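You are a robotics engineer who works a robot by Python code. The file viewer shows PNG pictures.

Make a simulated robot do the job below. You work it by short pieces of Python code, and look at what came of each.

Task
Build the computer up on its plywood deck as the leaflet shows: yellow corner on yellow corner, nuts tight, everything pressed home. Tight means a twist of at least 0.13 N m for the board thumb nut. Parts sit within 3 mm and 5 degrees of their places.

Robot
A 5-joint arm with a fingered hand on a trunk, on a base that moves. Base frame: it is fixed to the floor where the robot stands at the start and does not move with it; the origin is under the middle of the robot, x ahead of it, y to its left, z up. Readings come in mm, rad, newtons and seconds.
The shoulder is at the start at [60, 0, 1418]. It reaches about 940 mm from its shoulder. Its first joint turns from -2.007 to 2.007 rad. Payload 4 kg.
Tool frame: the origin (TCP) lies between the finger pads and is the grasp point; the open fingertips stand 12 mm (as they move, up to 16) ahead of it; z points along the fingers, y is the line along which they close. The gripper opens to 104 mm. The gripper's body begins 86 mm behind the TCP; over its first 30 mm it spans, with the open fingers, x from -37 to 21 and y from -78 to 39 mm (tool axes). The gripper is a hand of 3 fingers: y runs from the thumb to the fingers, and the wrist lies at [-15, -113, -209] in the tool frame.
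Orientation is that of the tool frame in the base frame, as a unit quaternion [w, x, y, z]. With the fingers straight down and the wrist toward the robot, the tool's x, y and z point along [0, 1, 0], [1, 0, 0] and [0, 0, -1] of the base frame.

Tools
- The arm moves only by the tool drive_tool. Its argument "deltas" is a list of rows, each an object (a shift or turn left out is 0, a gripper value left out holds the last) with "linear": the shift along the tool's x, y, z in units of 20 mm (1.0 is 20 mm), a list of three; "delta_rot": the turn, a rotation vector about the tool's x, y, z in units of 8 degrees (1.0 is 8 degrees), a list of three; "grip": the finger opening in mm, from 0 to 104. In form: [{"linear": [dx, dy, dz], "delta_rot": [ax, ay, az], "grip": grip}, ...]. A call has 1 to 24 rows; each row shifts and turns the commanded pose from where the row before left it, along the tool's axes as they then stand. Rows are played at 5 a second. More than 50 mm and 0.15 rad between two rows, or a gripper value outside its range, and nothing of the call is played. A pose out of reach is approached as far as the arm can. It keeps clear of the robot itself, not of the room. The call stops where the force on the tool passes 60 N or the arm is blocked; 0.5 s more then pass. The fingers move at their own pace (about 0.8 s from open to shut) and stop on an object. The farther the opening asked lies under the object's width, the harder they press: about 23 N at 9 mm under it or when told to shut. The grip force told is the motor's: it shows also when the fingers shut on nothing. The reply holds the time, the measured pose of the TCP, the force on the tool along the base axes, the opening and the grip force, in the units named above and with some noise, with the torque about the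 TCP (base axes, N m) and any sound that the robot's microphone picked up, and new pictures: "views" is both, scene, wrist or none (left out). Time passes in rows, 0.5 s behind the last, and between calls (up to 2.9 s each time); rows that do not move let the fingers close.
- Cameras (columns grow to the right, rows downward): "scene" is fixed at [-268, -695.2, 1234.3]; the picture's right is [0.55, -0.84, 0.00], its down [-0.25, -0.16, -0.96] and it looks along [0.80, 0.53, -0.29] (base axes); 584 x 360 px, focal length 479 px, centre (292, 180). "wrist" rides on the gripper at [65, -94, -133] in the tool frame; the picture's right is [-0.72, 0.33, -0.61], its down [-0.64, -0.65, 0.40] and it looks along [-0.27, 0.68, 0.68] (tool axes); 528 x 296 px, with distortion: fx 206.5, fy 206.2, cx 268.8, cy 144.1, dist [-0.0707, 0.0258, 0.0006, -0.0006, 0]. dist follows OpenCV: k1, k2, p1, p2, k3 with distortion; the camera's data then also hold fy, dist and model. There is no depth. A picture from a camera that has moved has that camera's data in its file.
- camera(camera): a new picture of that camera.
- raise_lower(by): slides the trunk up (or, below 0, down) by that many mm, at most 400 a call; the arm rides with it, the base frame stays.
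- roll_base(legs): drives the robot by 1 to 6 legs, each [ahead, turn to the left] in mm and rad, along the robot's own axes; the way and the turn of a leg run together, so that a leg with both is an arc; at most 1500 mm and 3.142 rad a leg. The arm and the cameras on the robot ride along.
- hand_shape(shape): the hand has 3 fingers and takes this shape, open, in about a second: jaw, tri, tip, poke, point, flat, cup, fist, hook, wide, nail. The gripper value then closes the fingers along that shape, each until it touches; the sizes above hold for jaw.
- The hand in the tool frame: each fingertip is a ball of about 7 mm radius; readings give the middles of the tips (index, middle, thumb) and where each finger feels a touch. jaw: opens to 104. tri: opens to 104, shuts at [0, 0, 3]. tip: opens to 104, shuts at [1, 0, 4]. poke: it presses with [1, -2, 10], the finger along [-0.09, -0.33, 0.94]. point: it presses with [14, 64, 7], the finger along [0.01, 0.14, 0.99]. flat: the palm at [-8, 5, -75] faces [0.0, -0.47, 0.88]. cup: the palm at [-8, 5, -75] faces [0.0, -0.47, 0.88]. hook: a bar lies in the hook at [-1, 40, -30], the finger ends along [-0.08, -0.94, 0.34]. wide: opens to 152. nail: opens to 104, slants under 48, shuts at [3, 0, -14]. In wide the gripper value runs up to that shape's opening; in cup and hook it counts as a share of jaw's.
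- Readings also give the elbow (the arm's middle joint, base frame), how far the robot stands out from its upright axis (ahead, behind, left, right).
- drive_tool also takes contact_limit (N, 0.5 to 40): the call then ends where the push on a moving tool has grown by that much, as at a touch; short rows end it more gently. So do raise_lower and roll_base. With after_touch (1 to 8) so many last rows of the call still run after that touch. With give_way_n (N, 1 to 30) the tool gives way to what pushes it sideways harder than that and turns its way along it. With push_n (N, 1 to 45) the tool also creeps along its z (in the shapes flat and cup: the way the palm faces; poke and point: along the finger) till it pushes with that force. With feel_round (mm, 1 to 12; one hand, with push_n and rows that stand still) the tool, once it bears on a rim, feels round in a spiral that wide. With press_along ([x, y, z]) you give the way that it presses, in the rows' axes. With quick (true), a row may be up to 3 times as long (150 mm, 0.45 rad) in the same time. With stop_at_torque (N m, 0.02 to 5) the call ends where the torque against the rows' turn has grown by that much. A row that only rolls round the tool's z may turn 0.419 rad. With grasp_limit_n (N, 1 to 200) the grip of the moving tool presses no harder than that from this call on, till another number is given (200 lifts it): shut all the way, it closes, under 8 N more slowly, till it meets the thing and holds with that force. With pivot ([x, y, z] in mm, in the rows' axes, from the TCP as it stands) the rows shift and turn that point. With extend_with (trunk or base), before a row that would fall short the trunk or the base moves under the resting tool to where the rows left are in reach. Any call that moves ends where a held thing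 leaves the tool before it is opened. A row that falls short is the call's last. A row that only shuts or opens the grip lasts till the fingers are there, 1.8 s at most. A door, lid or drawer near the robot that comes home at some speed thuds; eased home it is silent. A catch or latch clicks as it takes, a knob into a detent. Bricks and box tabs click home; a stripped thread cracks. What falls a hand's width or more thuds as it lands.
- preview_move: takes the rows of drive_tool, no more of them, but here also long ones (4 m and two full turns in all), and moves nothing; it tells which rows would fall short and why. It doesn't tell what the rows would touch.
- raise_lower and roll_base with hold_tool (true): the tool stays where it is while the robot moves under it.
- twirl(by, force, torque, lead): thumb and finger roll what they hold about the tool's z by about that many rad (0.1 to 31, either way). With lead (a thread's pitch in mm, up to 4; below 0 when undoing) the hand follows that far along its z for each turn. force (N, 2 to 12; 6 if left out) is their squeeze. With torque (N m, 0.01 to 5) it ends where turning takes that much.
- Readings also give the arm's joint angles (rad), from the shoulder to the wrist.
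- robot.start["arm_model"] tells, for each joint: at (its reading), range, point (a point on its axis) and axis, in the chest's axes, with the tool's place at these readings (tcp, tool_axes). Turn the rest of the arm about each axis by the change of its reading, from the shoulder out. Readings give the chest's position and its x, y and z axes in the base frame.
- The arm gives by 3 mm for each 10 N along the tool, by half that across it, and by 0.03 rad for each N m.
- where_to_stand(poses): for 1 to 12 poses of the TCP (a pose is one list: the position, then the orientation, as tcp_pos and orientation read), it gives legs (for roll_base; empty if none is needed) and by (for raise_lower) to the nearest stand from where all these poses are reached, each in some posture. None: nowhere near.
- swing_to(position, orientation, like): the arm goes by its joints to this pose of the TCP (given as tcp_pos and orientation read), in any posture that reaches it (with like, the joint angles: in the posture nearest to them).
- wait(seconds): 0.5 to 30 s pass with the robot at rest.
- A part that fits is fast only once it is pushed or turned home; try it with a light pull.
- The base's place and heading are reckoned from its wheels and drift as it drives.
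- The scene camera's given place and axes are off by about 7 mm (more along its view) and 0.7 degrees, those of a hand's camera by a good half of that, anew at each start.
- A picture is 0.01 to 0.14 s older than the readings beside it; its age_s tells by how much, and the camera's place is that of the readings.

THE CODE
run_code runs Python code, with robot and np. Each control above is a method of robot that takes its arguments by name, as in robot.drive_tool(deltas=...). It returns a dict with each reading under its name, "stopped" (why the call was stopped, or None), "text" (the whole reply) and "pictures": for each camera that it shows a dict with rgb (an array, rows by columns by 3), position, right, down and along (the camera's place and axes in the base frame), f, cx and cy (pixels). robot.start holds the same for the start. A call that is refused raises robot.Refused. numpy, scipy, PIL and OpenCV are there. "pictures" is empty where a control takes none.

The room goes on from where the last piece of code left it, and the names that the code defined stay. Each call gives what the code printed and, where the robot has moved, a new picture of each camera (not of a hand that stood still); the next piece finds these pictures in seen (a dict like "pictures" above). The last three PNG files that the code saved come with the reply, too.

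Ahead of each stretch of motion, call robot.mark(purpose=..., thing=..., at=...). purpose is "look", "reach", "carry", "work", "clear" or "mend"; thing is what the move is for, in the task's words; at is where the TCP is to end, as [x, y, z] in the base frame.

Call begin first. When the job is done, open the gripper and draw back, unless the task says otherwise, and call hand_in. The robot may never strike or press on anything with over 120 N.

Request:
begin()

```text
The code runs in /workdir/runs/start0.
time_s: 0.0
tcp_pos: [278.3, 183.5, 954.8]
orientation: [0.09, 0.452, 0.858, 0.228]
force: [0.1, -0.2, 0.6]
moment: [0.02, 0.0, 0.02]
finger_gap: 103.6
grip_force: 0.0
shape: jaw
fingertips: [[6.6, 57.8, 3.2], [-11.0, 58.8, 3.7], [-0.2, -58.9, 1.3]]
joint angles: [-0.639, 1.684, 0.0, 2.328, 0.0, -2.011, 0.056]
elbow: [328.3, 194.8, 1342.5]
trunk travel left (down, up): [-931.0, 59.0]
robot x, y, heading: [-2.5, 3.2, -0.0]
stands out: [411.0, 286.0, 326.0, 326.0]
chest position: [-0.3, -0.2, 1419.2]
chest axes: [[1.0, 0.0, 0.0], [0.0, 1.0, -0.0002], [0.0, 0.0002, 1.0]]
at 0 s; pictures: scene, wrist
```

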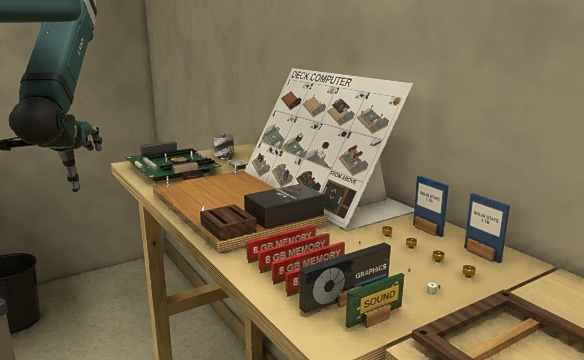

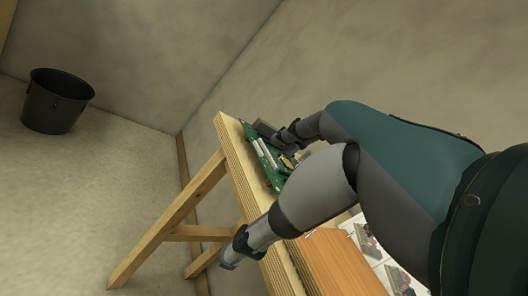

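```python
import numpy as np, cv2, json
from PIL import Image
s=robot.start
for k,v in s.items():
    if k not in('pictures',): print(k, v)
for k,p in s['pictures'].items():
    print(k,{a:b for a,b in p.items() if a!='rgb'})
im=s['pictures']['scene']['rgb']
Image.fromarray(im).resize((584*3,360*3),Image.LANCZOS).save('a.png')
Image.fromarray(im[55:240,240:425]).resize((185*6,185*6),Image.LANCZOS).save('b.png')
print([m for m in dir(robot) if not m.startswith('_')])
```

```text
stopped None
text time_s: 0.0
tcp_pos: [278.3, 183.5, 954.8]
orientation: [0.09, 0.452, 0.858, 0.228]
force: [0.1, -0.2, 0.6]
moment: [0.02, 0.0, 0.02]
finger_gap: 103.6
grip_force: 0.0
shape: jaw
fingertips: [[6.6, 57.8, 3.2], [-11.0, 58.8, 3.7], [-0.2, -58.9, 1.3]]
joint angles: [-0.639, 1.684, 0.0, 2.328, 0.0, -2.011, 0.056]
elbow: [328.3, 194.8, 1342.5]
trunk travel left (down, up): [-931.0, 59.0]
robot x, y, heading: [-2.5, 3.2, -0.0]
stands out: [411.0, 286.0, 326.0, 326.0]
chest position: [-0.3, -0.2, 1419.2]
chest axes: [[1.0, 0.0, 0.0], [0.0, 1.0, -0.0002], [0.0, 0.0002, 1.0]]
time_s 0.0
tcp_pos [278.3, 183.5, 954.8]
orientation [0.09, 0.452, 0.858, 0.228]
force [0.1, -0.2, 0.6]
moment [0.02, 0.0, 0.02]
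finger_gap 103.6
grip_force 0.0
shape jaw
fingertips [[6.6, 57.8, 3.2], [-11.0, 58.8, 3.7], [-0.2, -58.9, 1.3]]
joint angles [-0.639, 1.684, 0.0, 2.328, 0.0, -2.011, 0.056]
elbow [328.3, 194.8, 1342.5]
trunk travel left (down, up) [-931.0, 59.0]
robot x, y, heading [-2.5, 3.2, -0.0]
stands out [411.0, 286.0, 326.0, 326.0]
chest position [-0.3, -0.2, 1419.2]
chest axes [[1.0, 0.0, 0.0], [0.0, 1.0, -0.0002], [0.0, 0.0002, 1.0]]
arm_model {'at': [-0.63879, 1.68494, 0.0, 2.32809, 0.0, -2.0101, 0.0555], 'range': [[-1.95477, 1.95477], [-0.31416, 2.70526], [0.0, 0.0], [0.03491, 2.56563], [0.0, 0.0], [-2.00713, 2.00713], [-3.00197, 3.00197]], 'point': [[60.0, -0.2, -99.9], [60.0, -0.2, 0.1], [141.2, 60.1, -11.5], [327.2, 198.3, -75.7], [276.8, 160.9, -177.4], [128.7, 50.9, -332.6], [179.7, 88.8, -361.9]], 'axis': [[0.0, 0.0002, -1.0], [-0.5962, 0.8028, 0.0001], [0.0, 0.0, 0.0], [-0.5962, 0.8028, 0.0001], [0.0, 0.0, 0.0], [-0.5962, 0.8028, 0.0001], [0.729, 0.5415, -0.4188]], 'slides': [False, False, False, False, False, False, False], 'tcp': [278.5, 183.4, -462.4], 'tool_axes': [[-0.5766, 0.8154, 0.0505], [0.7333, 0.4893, 0.4721], [0.3602, 0.3093, -0.8801]]}
scene {'position': array([-268. , -695.2, 1234.3]), 'right': array([ 0.5499, -0.8352,  0.    ]), 'down': array([-0.2454, -0.1616, -0.9558]), 'along': array([ 0.7984,  0.5256, -0.2939]), 'f': 479.4, 'cx': 292.0, 'cy': 180.0, 'age_s': 0.074}
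wrist {'position': array([ 123.3,  148.2, 1029.8]), 'right': array([ 0.4324, -0.6178,  0.6568]), 'down': array([ 0.0354, -0.7162, -0.697 ]), 'along': array([ 0.901 ,  0.3246, -0.2877]), 'f': 206.5, 'cx': 268.8, 'cy': 144.1, 'fy': 206.2, 'dist': array([-0.0707,  0.0258,  0.0006, -0.0006,  0.    ]), 'model': 'radial', 'age_s': 0.036}
['Refused', 'start']
at 0 s; pictures: a.png, b.png
```

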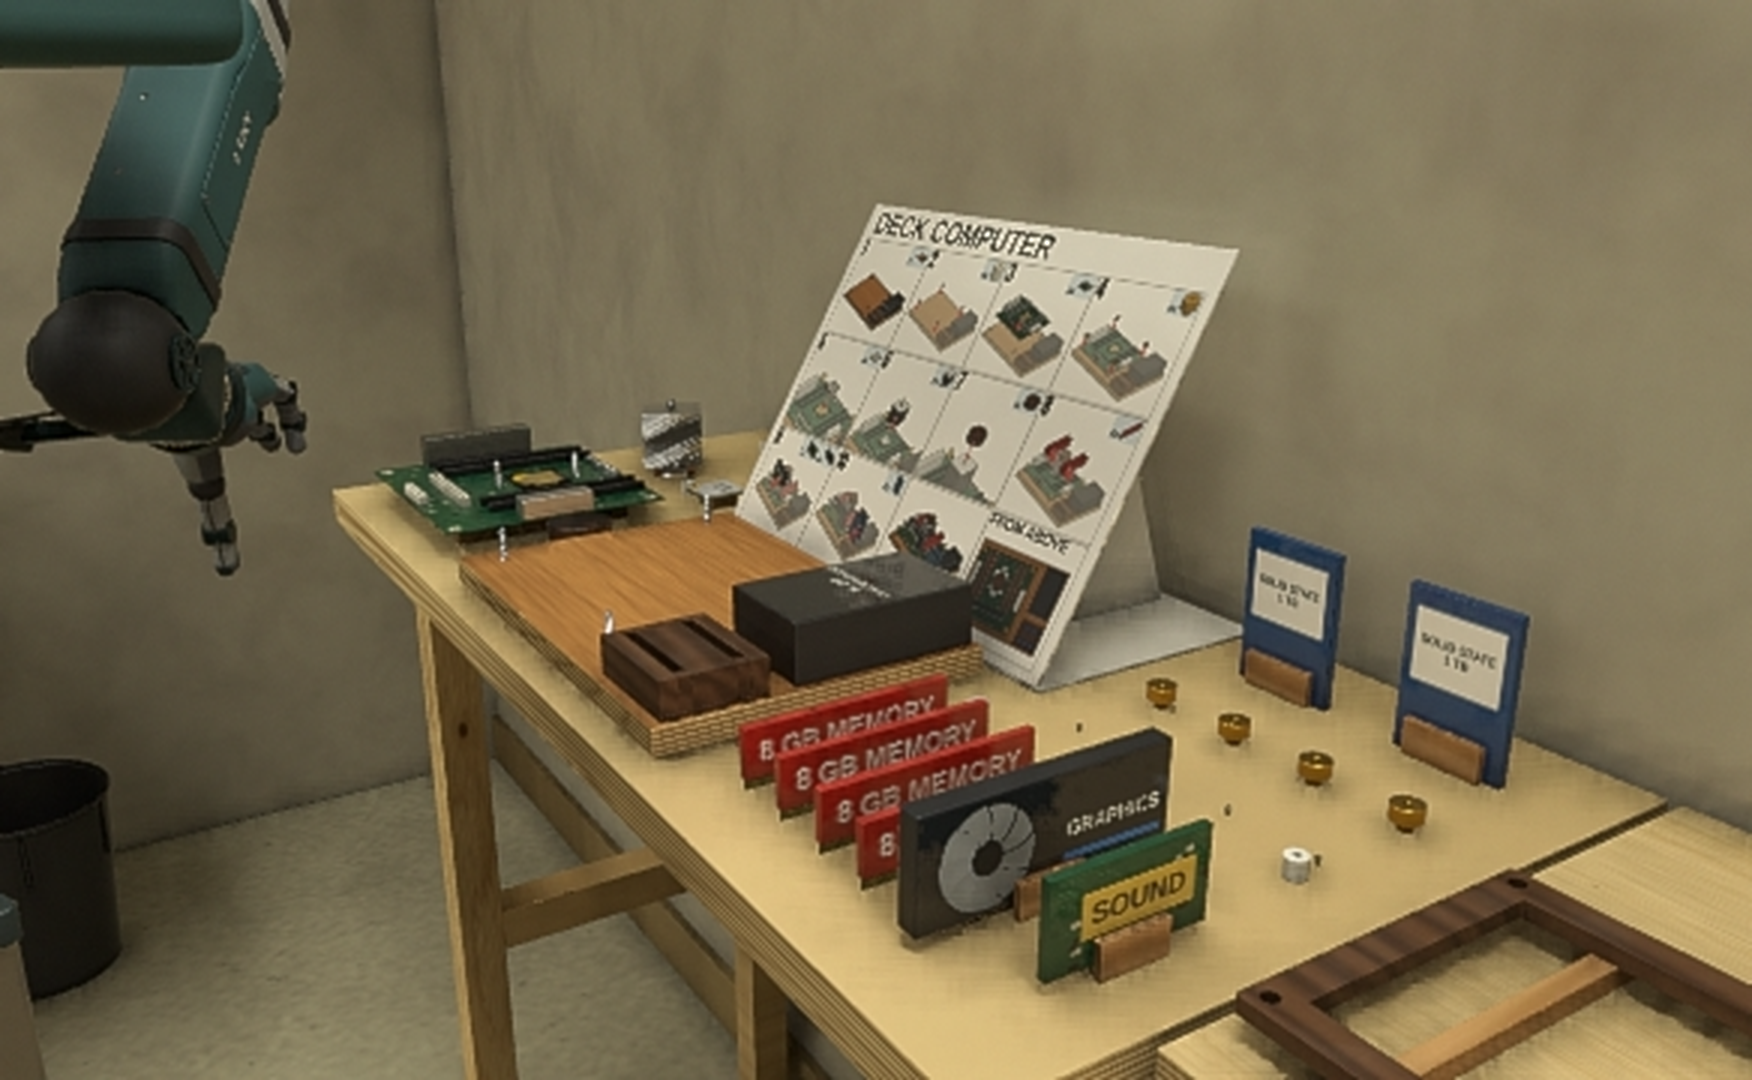

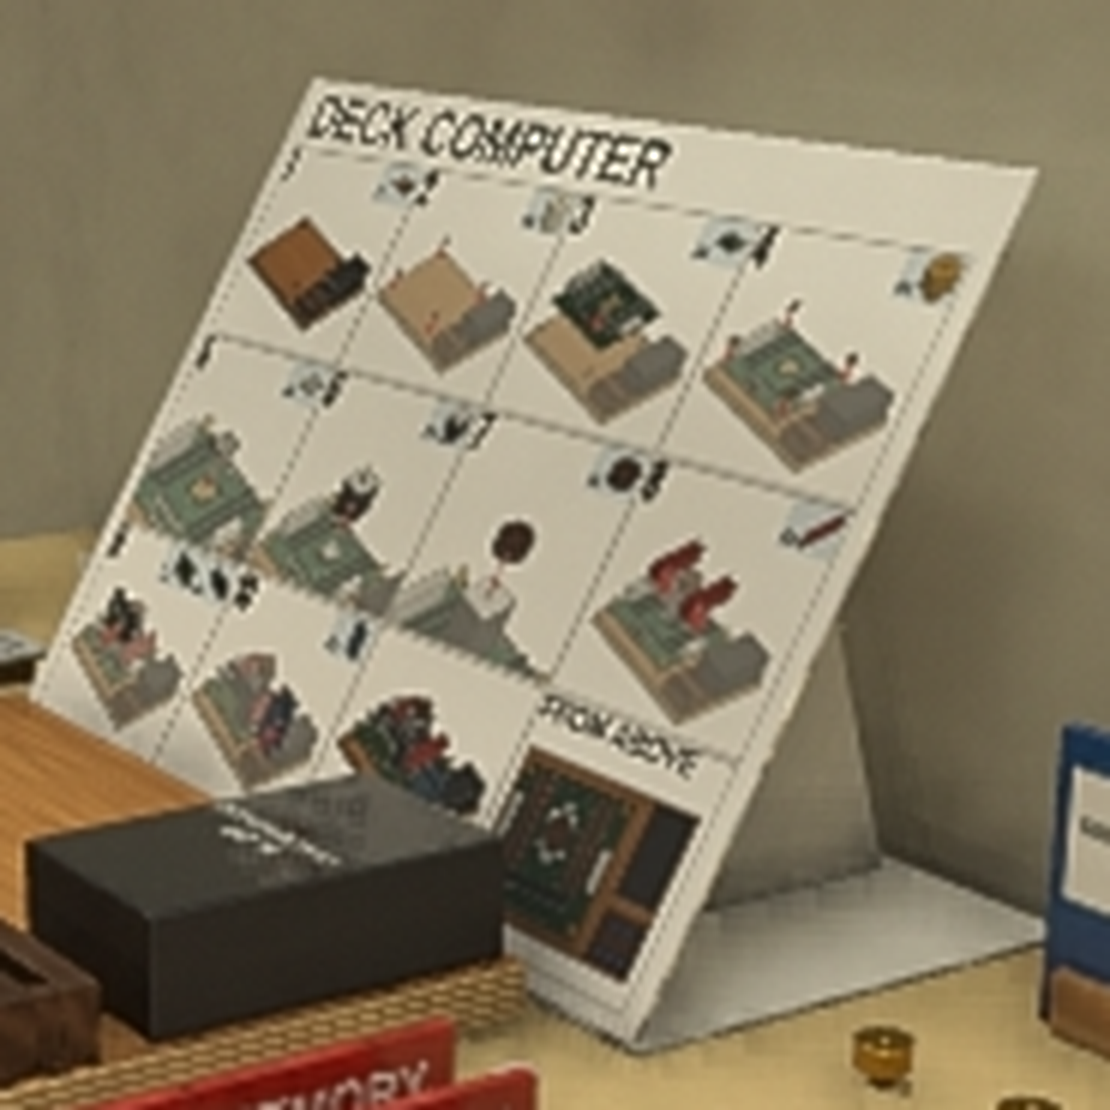

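```python
import time
fr=[];fw=[]
for i in range(8):
    r=robot.camera(camera='scene'); fr.append(r['pictures']['scene']['rgb'].astype(float))
print(r['text'])
print(np.std(fr,axis=0).mean())
S0=dict(r['pictures']['scene']); S0['rgb']=np.mean(fr,0).round().astype(np.uint8)
W0=s['pictures']['wrist']
def crop(p,x0,y0,x1,y1,k,name,grid=False):
    im=p['rgb'] if isinstance(p,dict) else p
    c=cv2.resize(im[y0:y1,x0:x1],None,fx=k,fy=k,interpolation=cv2.INTER_CUBIC)
    if grid:
        st=grid if grid>1 else 10
        for x in range((x0//st+1)*st,x1,st):
            X=int((x-x0+.5)*k); cv2.line(c,(X,0),(X,8),(255,255,0),1); cv2.putText(c,str(x),(X-12,20),0,0.38,(255,255,0),1)
        for y in range((y0//st+1)*st,y1,st):
            Y=int((y-y0+.5)*k); cv2.line(c,(0,Y),(8,Y),(255,255,0),1); cv2.putText(c,str(y),(10,Y+4),0,0.38,(255,255,0),1)
    Image.fromarray(c).save(name)
crop(S0,100,120,280,230,8,'a.png',10)
crop(S0,220,160,520,350,5,'b.png',10)
crop(W0,180,90,480,296,5,'c.png',10)
```

```text
taken
0.6903631085130567
at 0 s; pictures: a.png, b.png, c.png
```

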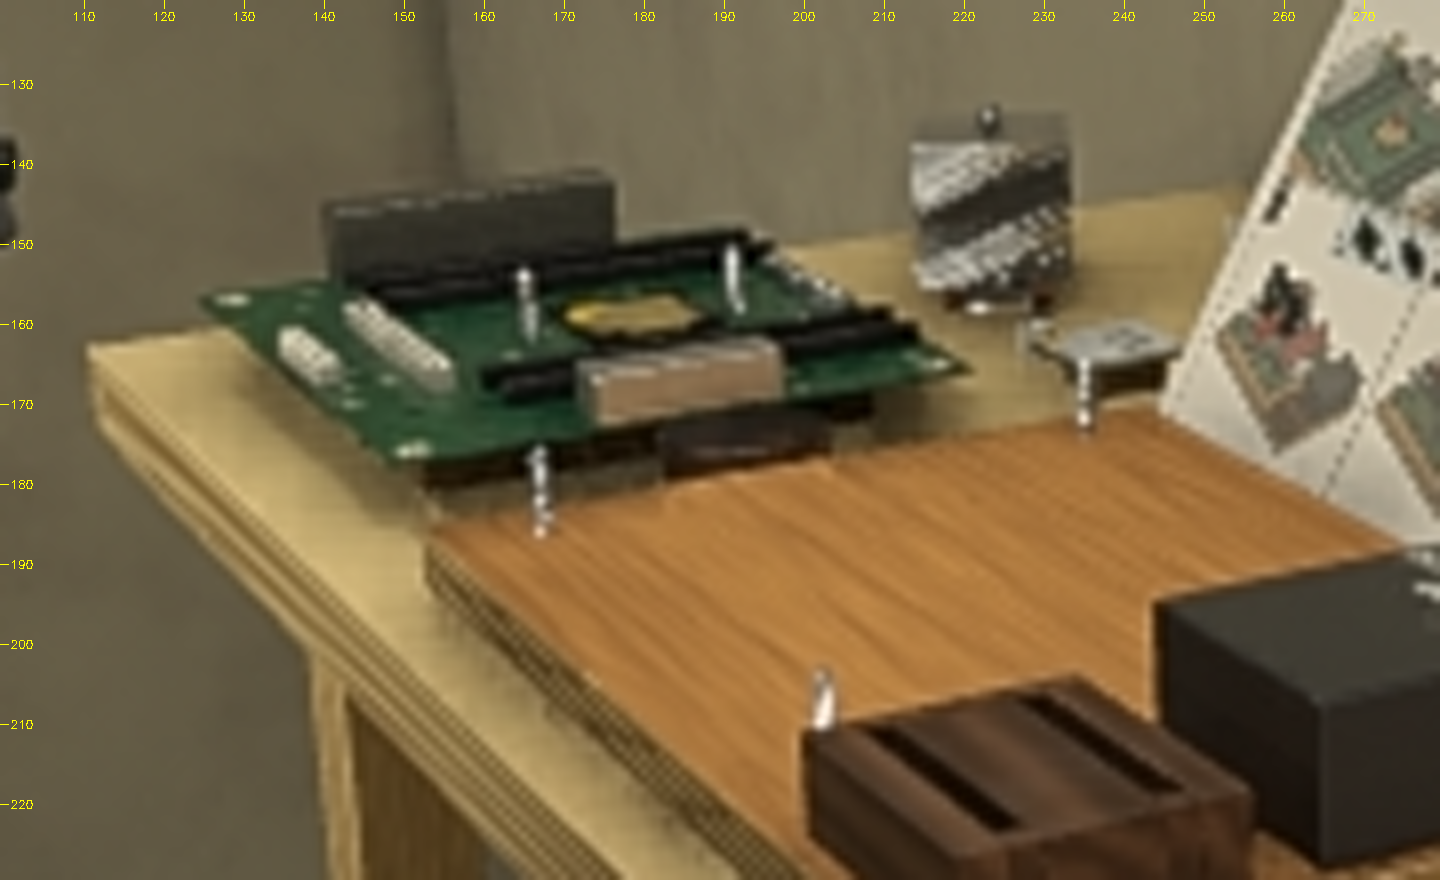

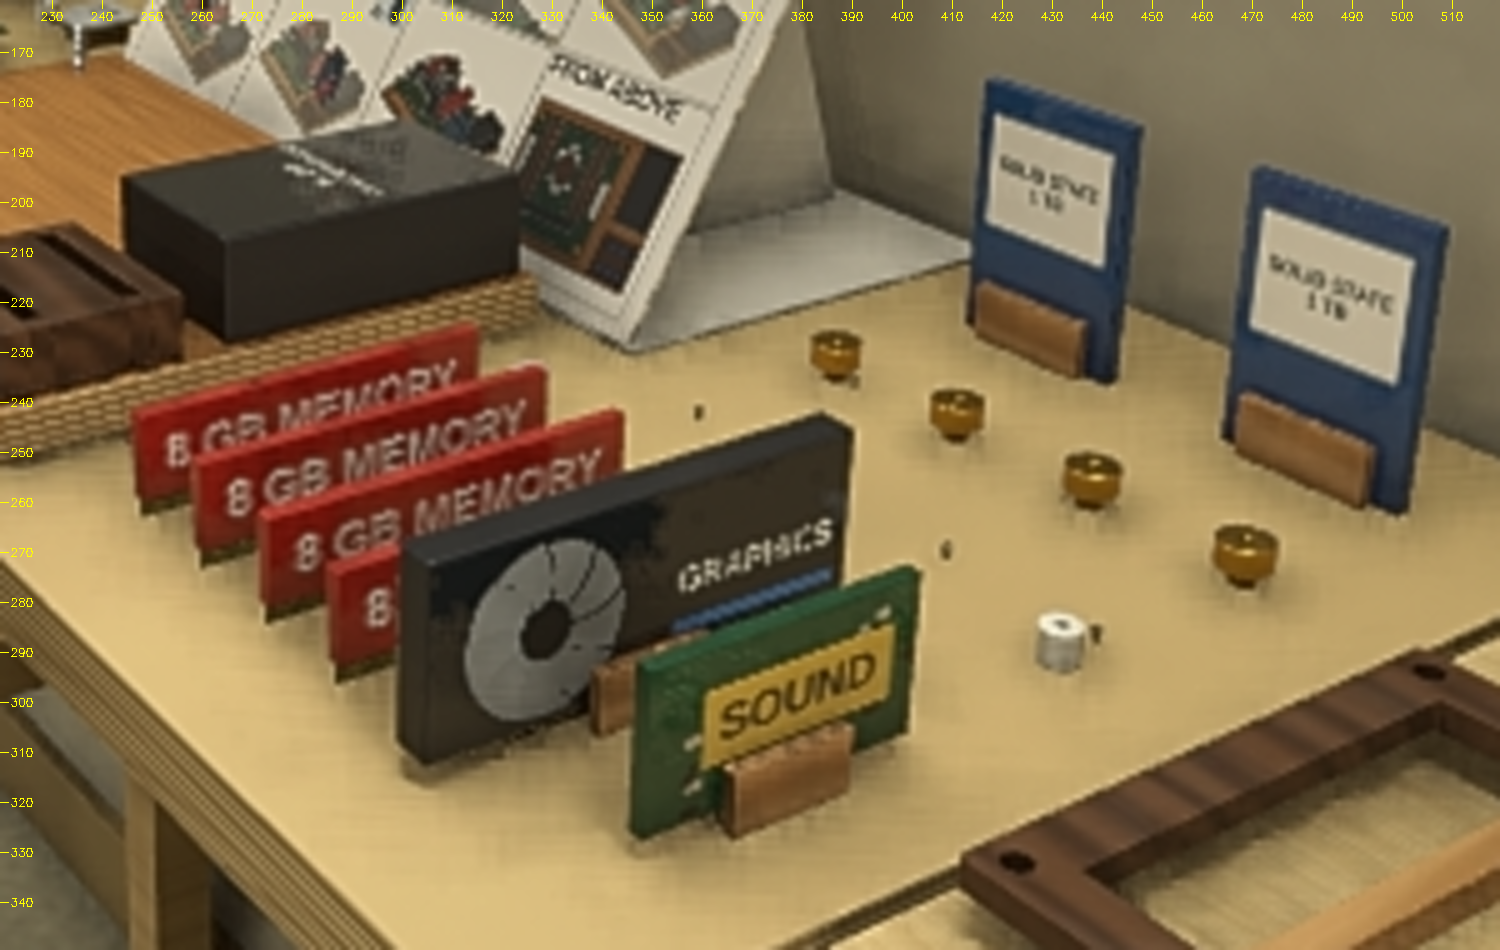

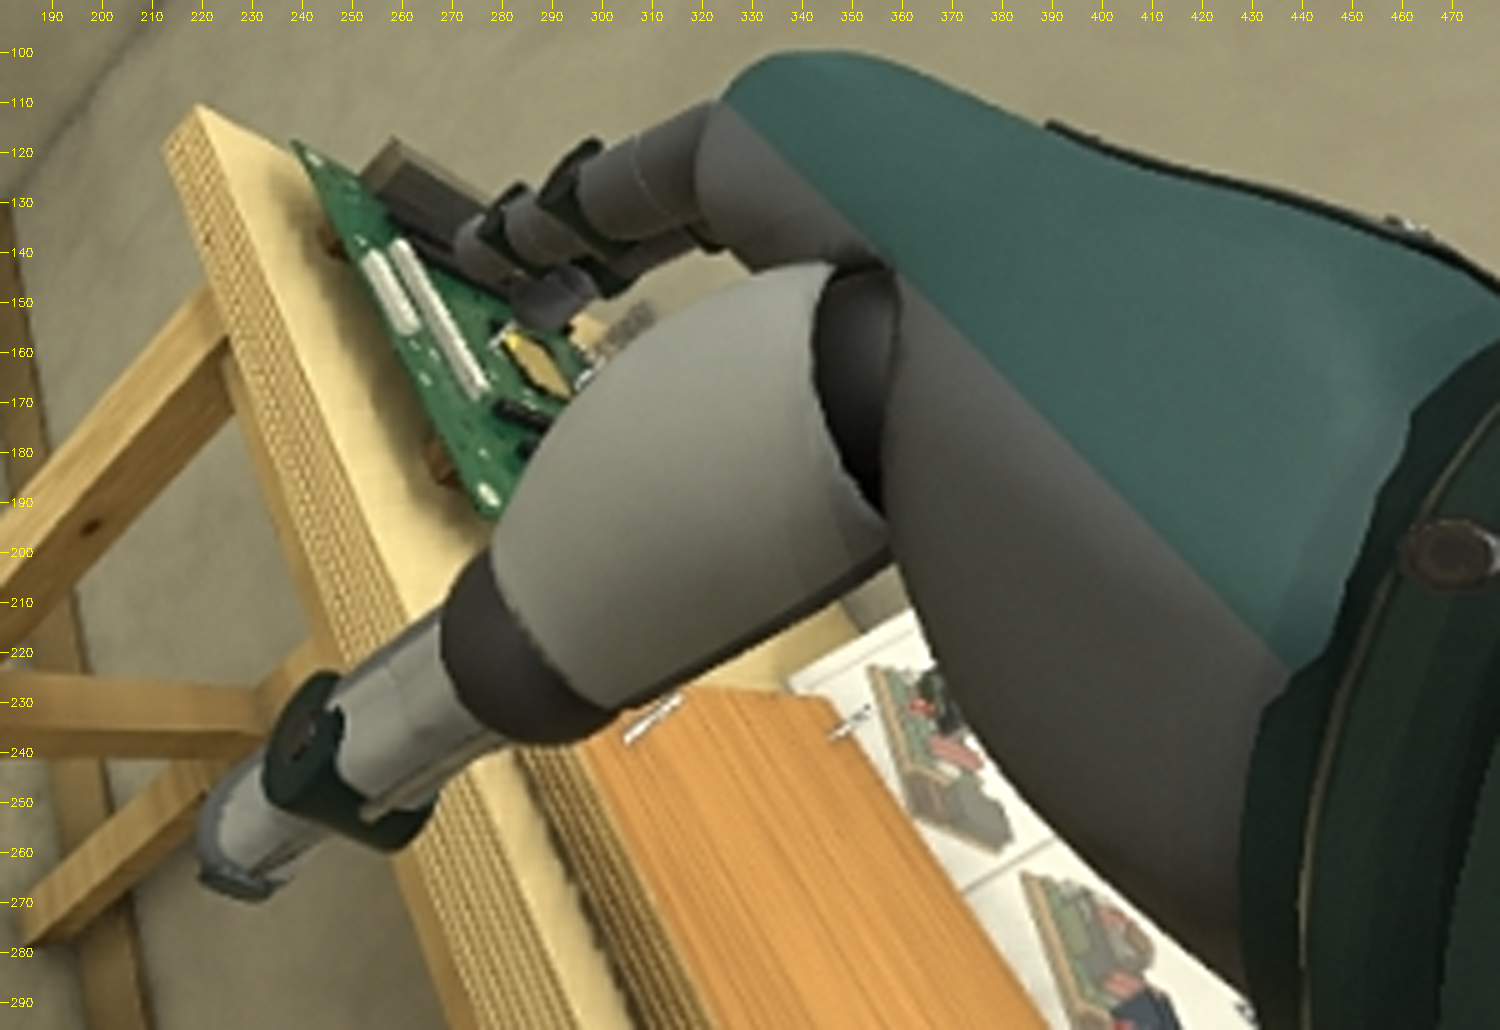

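```python
from scipy.spatial.transform import Rotation as Rot
from scipy.optimize import least_squares
np.set_printoptions(precision=3,suppress=True,linewidth=160)
def camR(p): return np.array([p['right'],p['down'],p['along']],float)  # rows
def Kof(p): return np.array([[p['f'],0,p['cx']],[0,p.get('fy',p['f']),p['cy']],[0,0,1.]])
def ray(p,uv):
    uv=np.array(uv,float).reshape(1,1,2)
    if 'dist' in p:
        xy=cv2.undistortPointsIter(uv,Kof(p),np.array(p['dist']),None,None,(3,50,1e-9)).ravel()
    else: xy=((uv.ravel()-[p['cx'],p['cy']])/p['f'])
    d=camR(p).T@np.array([xy[0],xy[1],1.]); return d/np.linalg.norm(d)
def proj(p,X):
    X=np.atleast_2d(np.array(X,float)); c=(X-p['position'])@camR(p).T
    x=c[:,0]/c[:,2]; y=c[:,1]/c[:,2]
    if 'dist' in p:
        k1,k2,p1,p2,k3=p['dist']; r2=x*x+y*y; g=1+k1*r2+k2*r2*r2+k3*r2**3
        x,y=x*g+2*p1*x*y+p2*(r2+2*x*x), y*g+p1*(r2+2*y*y)+2*p2*x*y
    o=np.c_[x*p['f']+p['cx'],y*p.get('fy',p['f'])+p['cy']]
    return o[0] if len(o)==1 else o
def onz(p,uv,z):
    d=ray(p,uv); return p['position']+d*(z-p['position'][2])/d[2]
def tri(*obs):
    A=np.zeros((3,3));b=np.zeros(3)
    for p,uv in obs:
        d=ray(p,uv);M=np.eye(3)-np.outer(d,d);A+=M;b+=M@p['position']
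    X=np.linalg.solve(A,b); return X,[np.round(proj(p,X)-uv,1) for p,uv in obs]
print('table corner',tri((S0,(110.5,162.5)),(W0,(219,110.5))))
print('table corner low',tri((S0,(112,173)),(W0,(212,119.5))))
print('stud near base',tri((S0,(167,186.5)),(W0,(304.5,238))))
print('stud near top',tri((S0,(166.8,175.5)),(W0,(316,229))))
print('stud far base',tri((S0,(235,173.5)),(W0,(345.5,237.5))))
print('stud far top',tri((S0,(235,164.5)),(W0,(354,231))))
print('board hole',tri((S0,(151,175.7)),(W0,(277,188.5))))
print('board hole',tri((S0,(128.5,157)),(W0,(242.5,121.5))))
```

```text
table corner (array([541.818, 457.843, 868.892]), [array([-1. ,  4.9]), array([ 4.3, -3.5])])
table corner low (array([537.238, 452.532, 840.14 ]), [array([-1.5,  4.8]), array([ 4.7, -3.1])])
stud near base (array([436.11 , 112.366, 888.49 ]), [array([-1.6,  5.5]), array([ 6.5, -5.5])])
stud near top (array([438.748, 112.363, 912.598]), [array([-1.3,  6.1]), array([ 7. , -6.2])])
stud far base (array([596.134,  44.313, 888.231]), [array([-0.9,  6.2]), array([ 5.2, -4.9])])
stud far top (array([598.392,  44.264, 910.975]), [array([-0.6,  6.1]), array([ 5., -5.])])
board hole (array([467.948, 201.451, 891.013]), [array([-1.3,  5.4]), array([ 5.8, -4.8])])
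board hole (array([559.552, 396.579, 890.702]), [array([-0.5,  4.7]), array([ 3.8, -3.6])])
at 0 s; pictures: none, as the robot has not moved
```

```python
def q2R(q): return Rot.from_quat([q[1],q[2],q[3],q[0]]).as_matrix()
def R2q(R):
    q=Rot.from_matrix(R).as_quat(); q=np.array([q[3],*q[:3]]); return q if q[0]>=0 else -q
R=q2R(s['orientation']);P=np.array(s['tcp_pos'])
tips=np.array(s['fingertips'])@R.T+P
print(tips); print(proj(S0,tips)); print(proj(W0,tips))
print('cam in tool',R.T@(W0['position']-P), camR(W0)@R)
crop(S0,0,90,130,200,10,'a.png',10)
for z in (850,):
  for n,uv in dict(tabFL=(110.5,162.5),tabFR=(346,360),tabBR=(556,267),tabBL=(254,143),mem1a=(248,262),mem2a=(260,273),mem3a=(273,284),mem4a=(287,296),gfx=(305,313),snd=(347,327),snd2=(401,306),spacer=(432,293),nut1=(387,236),nut2=(411,248),nut3=(438,262),nut4=(468,277),ssd1=(413,225),ssd1b=(442,236),ssd2=(464,247),ssd2b=(501,262),leafR=(346,230),deckFR=(218,252),deckBR=(327,223),deckFL=(153,193),hs=(224,159),cpu=(238,169)).items():
    print(n,onz(S0,uv,z))
```

```text
[[318.091 218.068 979.627]
 [329.133 204.345 978.75 ]
 [235.64  155.013 925.825]]
[[ 85.546 157.504]
 [ 94.124 157.707]
 [ 71.01  197.272]]
[[276.674 136.177]
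 [288.441 146.609]
 [232.419 252.693]]
cam in tool [  64.252  -95.589 -132.78 ] [[-0.719  0.326 -0.613]
 [-0.641 -0.653  0.404]
 [-0.268  0.684  0.678]]
tabFL [621.001 562.564 850.   ]
tabFR [ 184.254 -476.876  850.   ]
tabBR [ 600.901 -665.319  850.   ]
tabBL [1082.796  359.728  850.   ]
mem1a [ 325.148 -212.404  850.   ]
mem2a [ 304.53  -254.229  850.   ]
mem3a [ 286.596 -293.73   850.   ]
mem4a [ 268.587 -332.827  850.   ]
gfx [ 244.267 -380.292  850.   ]
snd [ 246.757 -446.262  850.   ]
snd2 [ 337.541 -488.475  850.   ]
spacer [ 399.016 -514.887  850.   ]
nut1 [ 564.663 -371.863  850.   ]
nut2 [ 537.415 -430.909  850.   ]
nut3 [ 508.264 -490.525  850.   ]
nut4 [ 481.707 -548.292  850.   ]
ssd1 [ 647.783 -395.04   850.   ]
ssd1b [ 624.446 -462.662  850.   ]
ssd2 [ 596.285 -512.381  850.   ]
ssd2b [ 568.982 -582.744  850.   ]
leafR [ 547.05  -290.317  850.   ]
deckFR [ 326.448 -141.524  850.   ]
deckBR [ 558.578 -239.535  850.   ]
deckFL [491.788 222.092 850.   ]
hs [846.864 297.675 850.   ]
cpu [780.595 185.662 850.   ]
at 0 s; pictures: a.png
```

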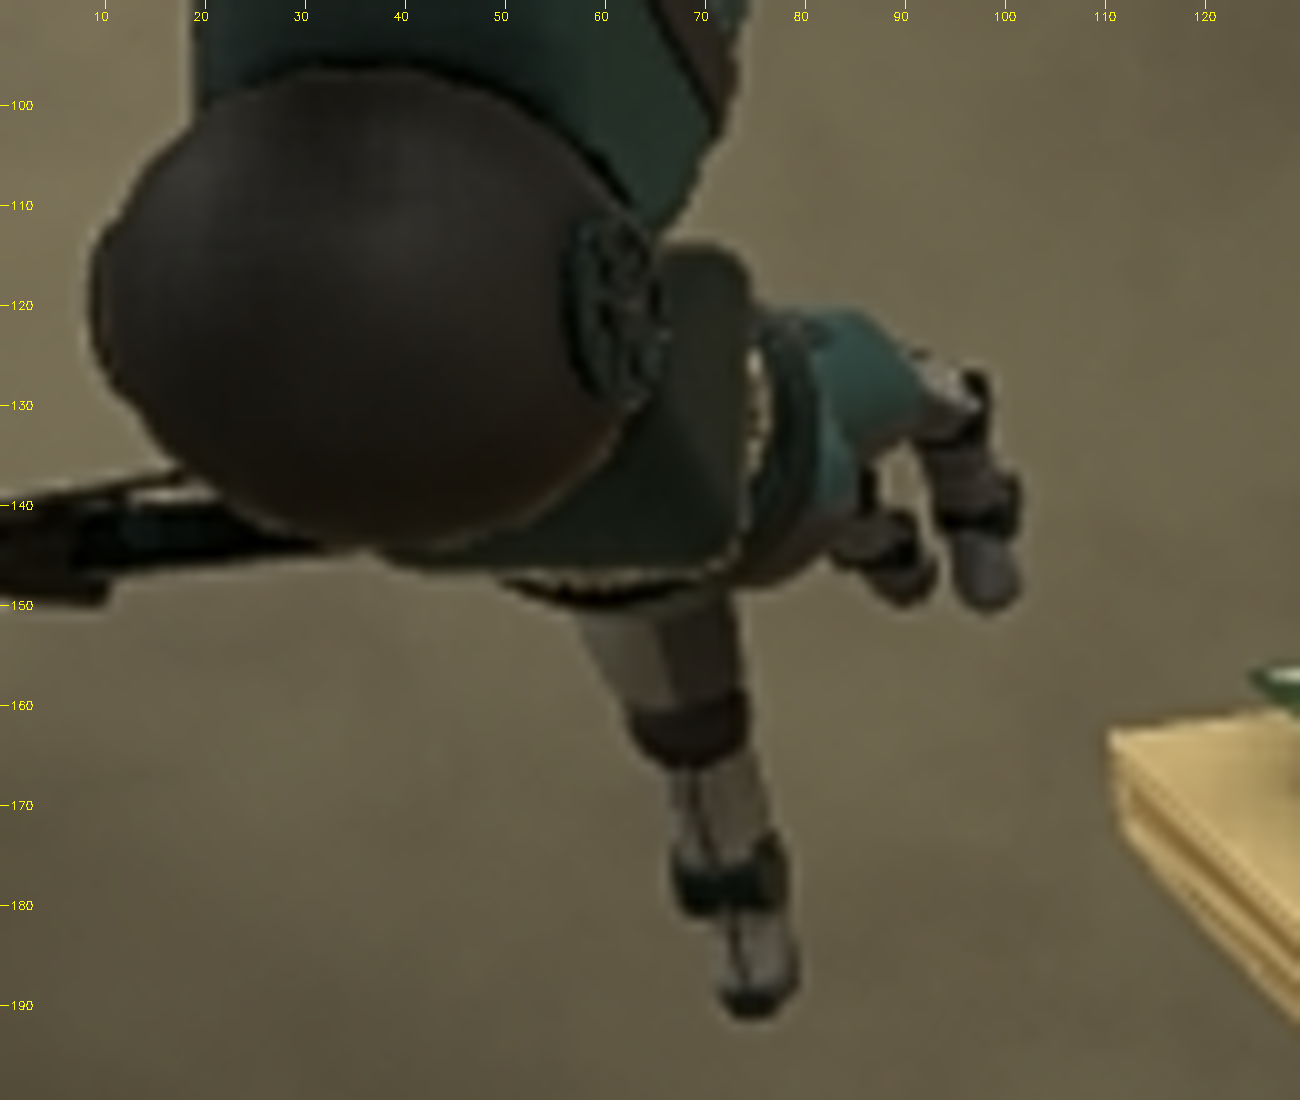

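```python
def adj(p,dt,dr):
    q=dict(p); C=camR(p); C2=Rot.from_rotvec(dr).as_matrix()@C
    q['right'],q['down'],q['along']=C2; q['position']=np.array(p['position'])+C.T@np.array(dt); return q
pairs=[((110.5,162.5),(219,110.5)),((112,173),(212,119.5)),((167,186.5),(304.5,238)),((166.8,175.5),(316,229)),((235,173.5),(345.5,237.5)),((235,164.5),(354,231)),((151,175.7),(277,188.5)),((128.5,157),(242.5,121.5))]
def res(x):
    S=adj(S0,x[:3],x[3:6]);W=adj(W0,x[6:9],x[9:12])
    o=[(proj(S,tips)-[(89.7,146.7),(98.5,147.3),(75.3,186.5)]).ravel()/0.7,(proj(W,tips)-[(277,139),(288.5,149.5),(230,259)]).ravel()/2]
    for a,b in pairs:
        X,_=tri((S,a),(W,b)); o+=[proj(S,X)-a,proj(W,X)-b]
    o+=[x[:3]/7,x[3:6]/0.012,x[6:9]/3,x[9:12]/0.007]
    return np.concatenate(o)
x=least_squares(res,np.zeros(12),x_scale=[1,1,1,.001,.001,.001]*2).x;print(x)
S1=adj(S0,x[:3],x[3:6]);W1=adj(W0,x[6:9],x[9:12])
for a,b in pairs: print(tri((S1,a),(W1,b)))
z=855
pts={}
for n,uv in dict(tabFL=(110.5,162.5),tabFR=(346,360),tabBR=(556,267),tabBL=(254,143),mem1a=(248,262),mem2a=(260,273),mem3a=(273,284),mem4a=(287,296),gfx=(305,313),snd=(347,327),snd2=(401,306),spacer=(432,293),nut1=(387,236),nut2=(411,248),nut3=(438,262),nut4=(468,277),ssd1=(413,225),ssd1b=(442,236),ssd2=(464,247),ssd2b=(501,262),leafR=(346,230),deckFR=(218,252),deckBR=(327,223),deckFL=(153,193),hs=(224,159),cpu=(238,169)).items():
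    pts[n]=onz(S1,uv,z);print(n,pts[n])
```

```text
[-2.222  8.243  0.706  0.014  0.006  0.     0.598 -2.588  1.912 -0.001  0.002  0.006]
(array([528.269, 453.821, 859.66 ]), [array([ 0.1, -0.1]), array([-0.1,  0.1])])
(array([529.586, 454.529, 828.379]), [array([ 0.1, -0.2]), array([-0.2,  0.1])])
(array([430.998, 115.33 , 878.904]), [array([ 0.1, -0.3]), array([-0.4,  0.3])])
(array([432.6 , 115.28, 903.46]), [array([0. , 0.2]), array([ 0.2, -0.2])])
(array([588.939,  48.033, 878.887]), [array([-0. ,  0.4]), array([ 0.4, -0.3])])
(array([590.435,  48.092, 901.753]), [array([0. , 0.3]), array([ 0.3, -0.3])])
(array([460.863, 203.619, 881.429]), [array([ 0.1, -0.2]), array([-0.2,  0.2])])
(array([543.279, 391.221, 882.491]), [array([ 0.1, -0.4]), array([-0.4,  0.4])])
tabFL [537.299 467.019 855.   ]
tabFR [ 152.919 -486.919  855.   ]
tabBR [ 541.36  -663.791  855.   ]
tabBL [950.735 272.223 855.   ]
mem1a [ 280.434 -239.045  855.   ]
mem2a [ 261.953 -277.976  855.   ]
mem3a [ 245.882 -314.846  855.   ]
mem4a [ 229.698 -351.424  855.   ]
gfx [ 207.711 -395.937  855.   ]
snd [ 210.901 -458.094  855.   ]
snd2 [ 295.878 -497.984  855.   ]
spacer [ 353.183 -522.855  855.   ]
nut1 [ 502.957 -389.27   855.   ]
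nut2 [ 479.086 -444.273  855.   ]
nut3 [ 453.395 -500.005  855.   ]
nut4 [ 429.963 -554.202  855.   ]
ssd1 [ 579.076 -411.142  855.   ]
ssd1b [ 559.112 -474.068  855.   ]
ssd2 [ 534.346 -520.479  855.   ]
ssd2b [ 510.652 -586.394  855.   ]
leafR [ 485.451 -313.282  855.   ]
deckFR [ 280.626 -172.944  855.   ]
deckBR [ 495.078 -266.191  855.   ]
deckFL [426.48  160.475 855.   ]
hs [744.096 221.715 855.   ]
cpu [687.37 121.47 855.  ]
at 0 s; pictures: none, as the robot has not moved
```

```python
lib=r'''
import numpy as np, cv2, pickle
from PIL import Image
from scipy.spatial.transform import Rotation as Rot
from scipy.interpolate import CubicSpline, PchipInterpolator
D=np.deg2rad
def Rz(a): return Rot.from_rotvec([0,0,a]).as_matrix()
def Ry(a): return Rot.from_rotvec([0,a,0]).as_matrix()
def Rx(a): return Rot.from_rotvec([a,0,0]).as_matrix()
AM=robot.start['arm_model']
_Rt=np.array(AM['tool_axes']).T; U_,_,V_=np.linalg.svd(_Rt); _Rt=U_@V_
_a=np.array(AM['axis'][6]);_a/=np.linalg.norm(_a)
_az=np.arctan2(_a[1],_a[0]); _th=np.arcsin(-_a[2]); _ph=AM['at'][6]
# R = Rz(az) Ry(th) Rx(ph) RT
RT=(Rz(_az)@Ry(_th)@Rx(_ph)).T@_Rt
WR=_Rt.T@(np.array(AM['point'][5])-np.array(AM['tcp']))   # wrist in tool
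L1=np.linalg.norm(np.array(AM['point'][3])-AM['point'][1]); L2=np.linalg.norm(np.array(AM['point'][5])-AM['point'][3])
def Rof(az,th,ph): return Rz(az)@Ry(th)@Rx(ph)@RT
def angs(R,az0=None):
    M=R@RT.T; a=M[:,0]
    if az0 is None: az0=np.arctan2(a[1],a[0])
    N=Rz(az0).T@M; th=np.arctan2(-N[2,0],N[0,0]); Q=Ry(th).T@N
    return az0,th,np.arctan2(Q[2,1],Q[1,1])
def shoulder(r):
    return np.array(r['chest position'])+np.array(r['chest axes']).T@np.array([60.,-0.2,0.1])
def solveR(p,th,ph,sh):
    w=Rof(0,th,ph)@WR; d=np.array(p[:2])-sh[:2]; rr=np.linalg.norm(d)
    az=np.arctan2(d[1],d[0])+np.arcsin(w[1]/rr)
    return Rof(az,th,ph),az
def ik(p,th,ph,sh,head=0):
    R,az=solveR(p,th,ph,sh); w=np.array(p)+R@WR-sh; r_=w[0]*np.cos(az)+w[1]*np.sin(az); d=np.hypot(r_,w[2])
    if d>L1+L2: return None
    el=np.pi-np.arccos((L1*L1+L2*L2-d*d)/(2*L1*L2))
    up=np.arctan2(-w[2],r_)-np.arccos((L1*L1+d*d-L2*L2)/(2*L1*d))
    return np.array([(head-az+np.pi)%(2*np.pi)-np.pi,up+UP0,el+EL0,th-(up+el)+W0_,ph])
_e=np.array(AM['point'][3])-AM['point'][1]; _f=np.array(AM['point'][5])-AM['point'][3]
_h=np.array([np.cos(_az),np.sin(_az),0]); _up=np.arctan2(-_e[2],_e@_h); _fo=np.arctan2(-_f[2],_f@_h)
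UP0=AM['at'][1]-_up; EL0=AM['at'][3]-(_fo-_up); W0_=AM['at'][5]-(_th-_fo)
'''
exec(lib)
print(RT,WR,L1,L2,UP0,EL0,W0_, np.rad2deg(angs(q2R(s['orientation']))))
print('down:',np.rad2deg(angs(np.array([[0,1,0],[1,0,0],[0,0,-1.]]).T)))
sh=shoulder(s); a_=angs(q2R(s['orientation'])); print(ik(s['tcp_pos'],a_[1],a_[2],sh), s['joint angles'])
TA=D(-23); U=np.array([np.cos(TA),np.sin(TA),0]);V=np.array([-np.sin(TA),np.cos(TA),0]);Z=np.array([0,0,1.])
def T(u,v,z): return U*u+V*v+Z*z
def toT(p): p=np.array(p); return np.stack([p@U,p@V,p[...,2]],-1)
def onplane(p,uv,P0,n):
    d=ray(p,uv); return p['position']+d*((P0-p['position'])@n)/(d@n)
BR=onz(S1,(346,230),858); TR=onplane(S1,(413,83),BR,V); TL=onz(S1,(292.5,68.5),TR[2]); print(toT(BR),toT(TR),toT(TL))
for k in pts: print(k,toT(pts[k]))
```

```text
[[ 0.     0.602  0.799]
 [ 1.    -0.     0.   ]
 [ 0.     0.799 -0.602]] [ -15.105 -113.403 -209.179] 341.38501724592425 356.5482015099782 1.4610371911646503 0.2149516332018826 -0.10516919752109222 [36.55  24.738  3.25 ]
down: [ 0.002 53.001 -0.009]
[-0.64   1.69   2.321 -2.008  0.057] [-0.639, 1.684, 0.0, 2.328, 0.0, -2.011, 0.056]
[ 564.847 -103.919  858.   ] [ 716.225 -103.919 1122.568] [ 704.413  291.406 1122.568]
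tabFL [312.107 639.833 855.   ]
tabFR [ 331.017 -388.461  855.   ]
tabBR [ 757.688 -399.497  855.   ]
tabBL [768.79  622.064 855.   ]
mem1a [ 351.543 -110.468  855.   ]
mem2a [ 349.743 -153.525  855.   ]
mem3a [ 349.356 -193.744  855.   ]
mem4a [ 348.75  -233.738  855.   ]
gfx [ 345.904 -283.302  855.   ]
snd [ 373.126 -339.272  855.   ]
snd2 [ 466.935 -342.788  855.   ]
spacer [ 529.403 -343.291  855.   ]
nut1 [ 615.075 -161.804  855.   ]
nut2 [ 614.593 -221.762  855.   ]
nut3 [ 612.719 -283.101  855.   ]
nut4 [ 612.327 -342.145  855.   ]
ssd1 [ 693.688 -152.195  855.   ]
ssd1b [ 699.898 -217.919  855.   ]
ssd2 [ 695.235 -270.317  855.   ]
ssd2b [ 699.18 -340.25  855.  ]
leafR [569.269 -98.697 855.   ]
deckFR [325.892 -49.547 855.   ]
deckBR [559.731 -51.587 855.   ]
deckFL [329.875 314.357 855.   ]
hs [598.313 494.831 855.   ]
cpu [585.266 380.391 855.   ]
at 0 s; pictures: none, as the robot has not moved
```

```python
Rs=q2R(s['orientation']);Ps=np.array(s['tcp_pos'])
CAMP=np.array([65,-94,-133.])+ (camR(W0)@Rs).T@x[6:9]; CAMR=camR(W1)@Rs
def vcam(p,R):
    q={k:W0[k] for k in('f','fy','cx','cy','dist')}; q['position']=np.array(p)+R@CAMP; q['right'],q['down'],q['along']=CAMR@R.T; return q
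HM=np.zeros((296,528),np.uint8)
cv2.fillPoly(HM,[np.array([(218,262),(232,240),(245,224),(268,212),(278,195),(292,170),(312,155),(282,155),(268,140),(280,125),(298,115),(322,108),(335,98),(360,100),(400,115),(460,130),(480,145),(527,140),(527,295),(428,295),(385,255),(358,203),(305,235),(280,240),(260,262),(235,272)])],1)
hand=np.array([[6,66,10],[-11,66,10],[0,-67,10],[24,74,-40],[-28,74,-40],[65,-94,-133],[80,-110,-133],[-15,-113,-209],[0,40,-100]])
LB=T(567,-102,858);LU=T(712,-102,1122)-LB;LV=V*397;LN=np.cross(LU,LV);LN/=np.linalg.norm(LN); print(LN)
def leafpts(a0,a1,b0,b1,n=7): return np.array([LB+LV*a+LU*b for a in np.linspace(a0,a1,n) for b in np.linspace(b0,b1,n)])
def score(p,th,ph,G):
    j=ik(p,th,ph,sh)
    if j is None or abs(j[3])>1.95 or j[2]>2.5 or j[1]<-.25: return -1,0
    R,_=solveR(p,th,ph,sh);H=hand@R.T+p
    if ((H-LB)@LN).min()<55 or H[:,2].min()<985: return -1,0
    c=vcam(p,R); 
    if ((G-c['position'])@c['along']).min()<30: return -1,0
    uv=proj(c,G); ok=(uv[:,0]>2)&(uv[:,0]<525)&(uv[:,1]>2)&(uv[:,1]<293)
    ii=np.clip(uv.astype(int),0,[527,295]); ok&=HM[ii[:,1],ii[:,0]]==0
    a=proj(c,G+V)-uv;b=proj(c,G+LU/np.linalg.norm(LU))-uv; m=np.sqrt(np.abs(a[:,0]*b[:,1]-a[:,1]*b[:,0]))
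    return (np.sqrt(m)*ok).mean()**2*ok.mean(),ok.mean()
if LN@U>0: LN=-LN
rng=np.random.default_rng(0)
for nm,G in dict(all=leafpts(.03,.97,.05,.9),left=leafpts(.5,.97,.05,.9),right=leafpts(.03,.5,.05,.9)).items():
    best=[]
    for i in range(9000):
        q=np.array([rng.uniform(300,640),rng.uniform(-200,350),rng.uniform(990,1300),rng.uniform(10,90),rng.uniform(-120,120)])
        sc=score(T(*q[:3]),D(q[3]),D(q[4]),G);best.append((sc[0],sc[1],q))
    best.sort(key=lambda t:-t[0])
    for b in best[:4]:
        for it in range(500):
            q=b[2]+rng.normal(size=5)*[10,10,10,3,5]; sc=score(T(*q[:3]),D(q[3]),D(q[4]),G)
            if sc[0]>b[0]: b=(sc[0],sc[1],q)
        print(nm,b)
```

```text
[-0.807  0.342  0.481]
all (np.float64(0.7413541239862769), np.float64(1.0), array([ 592.674,   60.816, 1218.916,   35.072,  -46.661]))
all (np.float64(0.7514917987110552), np.float64(1.0), array([ 600.004,   56.13 , 1173.411,   38.286,  -44.858]))
all (np.float64(0.7495479235858374), np.float64(1.0), array([ 608.141,   63.604, 1179.378,   39.716,  -46.477]))
all (np.float64(0.7507224843109102), np.float64(1.0), array([ 597.948,   77.636, 1177.627,   37.818,  -51.888]))
left (np.float64(0.8703347656275177), np.float64(1.0), array([ 564.046,   75.564, 1083.048,   18.912,  -38.04 ]))
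left (np.float64(0.9178934093650734), np.float64(1.0), array([ 555.385,   76.732, 1040.419,   19.939,   29.026]))
left (np.float64(0.9387670407195605), np.float64(1.0), array([ 573.486,  250.954, 1109.781,   39.212, -118.604]))
left (np.float64(0.9613108708965159), np.float64(1.0), array([ 548.444,   49.236, 1040.131,   29.511,   35.501]))
right (np.float64(0.9955519205831456), np.float64(1.0), array([ 549.409,  -86.32 , 1052.383,   33.08 ,   23.022]))
right (np.float64(0.9558198822022328), np.float64(1.0), array([ 599.207,   85.05 , 1110.611,   37.945, -121.664]))
right (np.float64(0.9684782623255765), np.float64(1.0), array([ 558.585,  -93.585, 1070.692,   39.993,   21.232]))
right (np.float64(0.93572636669032), np.float64(1.0), array([ 568.272,   57.949, 1070.042,   22.054, -120.07 ]))
at 0 s; pictures: none, as the robot has not moved
```

```python
lib2=r'''
last=robot.start
LOG=[]
def keep(r,name=None):
    global last
    if 'tcp_pos' in r: last=r
    for k,p in r.get('pictures',{}).items():
        p=dict(p); p['cam']=k; p['name']=name; p['tcp']=np.array(last['tcp_pos']); p['R']=q2R(last['orientation']); p['tips']=np.array(last['fingertips']); p['joints']=last['joint angles']; p['base']=last['robot x, y, heading']; p['stand']=STAND
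        LOG.append(p)
        if name: PIC[name+k[0]]=p
    return r
PIC={};STAND=0
def brief(r):
    R=q2R(r['orientation']); a=np.rad2deg(angs(R,r['robot x, y, heading'][2]-r['joint angles'][0]))
    print('t',r['time_s'],'T',toT(r['tcp_pos']).round(1),'az,th,ph',(a-[np.rad2deg(TA),0,0]).round(1),'F',toT(r['force']).round(1),'M',toT(r['moment']).round(2),'gap',r['finger_gap'],'gf',r['grip_force'],'STOP' if r['stopped'] else '',r['stopped'] or '')
    known=('time_s','tcp_pos','orientation','force:','moment','finger_gap','grip_force','shape','fingertips','joint angles','elbow','trunk travel','robot x','stands out','chest')
    for l in r['text'].split('\n'):
        if not l.startswith(known): print('   |',l)
def cur():
    R=q2R(last['orientation']); a=angs(R,last['robot x, y, heading'][2]-last['joint angles'][0]); return np.array(last['tcp_pos']),R,a
def rows_from(poses,p,R,grips=None):
    rows=[]
    for i,(p2,R2) in enumerate(poses):
        d={'linear':list(map(float,R.T@(p2-p)/20)),'delta_rot':list(map(float,Rot.from_matrix(R.T@R2).as_rotvec()/D(8)))}
        if grips is not None and grips[i] is not None: d['grip']=float(grips[i])
        rows.append(d); p,R=p2,R2
    return rows
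def plan(wps,step=38,rstep=0.115,grip=None,gspan=(0,1),ease=(1,1),nmin=2):
    # wps: list of (pos(base), th_deg, ph_deg)
    p,R,a=cur(); sh=shoulder(last)
    Q=np.array([[*p,a[1],a[2]]]+[[*w[0],D(w[1]),D(w[2])] for w in wps])
    d=np.diff(Q,axis=0); t=np.r_[0,np.cumsum(np.maximum(np.linalg.norm(d[:,:3],axis=1),np.linalg.norm(d[:,3:],axis=1)*step/rstep)+1e-3)]
    f=PchipInterpolator(t,Q); tt=np.linspace(0,t[-1],400); QQ=f(tt)
    RR=[solveR(q[:3],q[3],q[4],sh)[0] for q in QQ]
    c=np.r_[0,np.cumsum([max(np.linalg.norm(QQ[i+1,:3]-QQ[i,:3])/step,Rot.from_matrix(RR[i].T@RR[i+1]).magnitude()/rstep)+1e-9 for i in range(399)])]
    n=nmin
    while True:
        w=np.ones(n)
        if ease[0] and n>2: w[0]=.45
        if ease[1] and n>1: w[-1]=.35
        if ease[1] and n>3: w[-2]=.75
        if w.sum()>=c[-1]: break
        n+=1
    ts=np.interp(np.cumsum(w)/w.sum()*c[-1],c,tt); qs=f(ts)
    poses=[(q[:3],solveR(q[:3],q[3],q[4],sh)[0]) for q in qs]
    head=last['robot x, y, heading'][2]
    js=[ik(q[:3],q[3],q[4],sh,head) for q in qs]
    rg=np.array(AM['range'])[[0,1,3,5,6]]
    for i,j in enumerate(js):
        if j is None or (j<rg[:,0]+.02).any() or (j>rg[:,1]-.02).any(): print('WARN row',i,'joints',j)
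    g=None
    if grip is not None:
        g0=last['finger_gap']; k=np.clip(((np.arange(n)+1)/n-gspan[0])/(gspan[1]-gspan[0]),0,1)
        g=[None if kk==0 else float(np.clip(g0+(grip-g0)*kk,0,152)) for kk in k]
    return rows_from(poses,p,R,g),poses
def run(rows,name=None,views='both',**kw):
    for i in range(0,len(rows),24):
        r=robot.drive_tool(deltas=rows[i:i+24],views=views if i+24>=len(rows) else 'none',**kw); keep(r,name)
        if r['stopped']: break
    brief(r); return r
def go(wps,name=None,views='both',pk={},**kw):
    rows,poses=plan(wps,**pk); r=run(rows,name,views,**kw)
    print('   rows',len(rows),'err',toT(np.array(r['tcp_pos'])-poses[-1][0]).round(1),np.rad2deg(Rot.from_matrix(q2R(r['orientation'])@poses[-1][1].T).as_rotvec()).round(2)); return r
def snap(name,cam='wrist',n=4):
    fr=[]
    for i in range(n):
        r=robot.camera(camera=cam); fr.append(r['pictures'][cam]['rgb'].astype(float))
    r['pictures'][cam]=dict(r['pictures'][cam]); r['pictures'][cam]['rgb']=np.mean(fr,0).round().astype(np.uint8)
    keep(r,name); return PIC[name+cam[0]]
def big(p,name='a.png',k=3,g=20):
    h,w=p['rgb'].shape[:2]; crop(p,0,0,w,h,k,name,g)
'''
exec(lib2)
rows,poses=plan([(T(250,260,1030),35,10),(T(400,200,1070),48,20)])
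print(len(rows)); print(robot.preview_move(deltas=rows)['text'])
robot.mark(purpose='look',thing='leaflet',at=list(T(548,49,1045)))
r=run(rows,'A'); print(poses[-1][0],r['tcp_pos']); print(r['text'])
big(snap('A'))
```

```text
WARN row 2 joints [-0.469  1.358  2.552 -1.767  0.148]
WARN row 3 joints [-0.394  1.243  2.59  -1.64   0.183]
WARN row 4 joints [-0.319  1.138  2.607 -1.504  0.217]
WARN row 5 joints [-0.242  1.038  2.608 -1.361  0.249]
WARN row 6 joints [-0.165  0.95   2.59  -1.213  0.282]
WARN row 7 joints [-0.088  0.881  2.553 -1.066  0.314]
10
would fall short: row 4, 5, 6, 7 (row 4: joint 3 at its end (1 is at the shoulder); short by 24.0 mm and 0.087 rad; another posture of the arm reaches the last pose; with extend_with the robot looks for a place from which the rows are in reach)
fingertips at the last pose, as now bent (base frame): [[504.0, 19.0, 1073.0], [501.0, 3.0, 1068.0], [390.0, 44.0, 1066.0]]
t 1.2 T [ 235.8  266.1 1019.1] az,th,ph [49.6 33.   8.8] F [0.1 0.3 0.1] M [-0.01  0.02  0.02] gap 103.5 gf 0.0  
   | out of reach, approached as far as the arm can: row 4 (row 4: joint 3 at its end (1 is at the shoulder); short by 26.0 mm and 0.105 rad)
   | joints allow a turn about the tool's z of: [0.0, 0.0]
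[ 446.348   27.809 1070.   ] [321.0, 152.8, 1019.1]
time_s: 1.2
tcp_pos: [321.0, 152.8, 1019.1]
orientation: [0.043, 0.56, 0.808, 0.177]
force: [0.2, 0.2, 0.1]
moment: [0.0, 0.02, 0.02]
finger_gap: 103.5
grip_force: 0.0
shape: jaw
fingertips: [[6.6, 57.8, 3.2], [-11.0, 58.8, 3.7], [-0.2, -58.9, 1.3]]
joint angles: [-0.464, 1.342, 0.0, 2.56, 0.0, -1.754, 0.154]
elbow: [361.7, 151.6, 1459.3]
out of reach, approached as far as the arm can: row 4 (row 4: joint 3 at its end (1 is at the shoulder); short by 26.0 mm and 0.105 rad)
joints allow a turn about the tool's z of: [0.0, 0.0]
trunk travel left (down, up): [-931.0, 59.0]
robot x, y, heading: [-2.5, 3.2, -0.0]
stands out: [447.0, 286.0, 326.0, 326.0]
chest position: [-0.2, 0.2, 1419.1]
chest axes: [[1.0, 0.0, 0.0], [0.0, 1.0, -0.0004], [0.0, 0.0004, 1.0]]
at 1 s; pictures: scene, wrist, a.png
```

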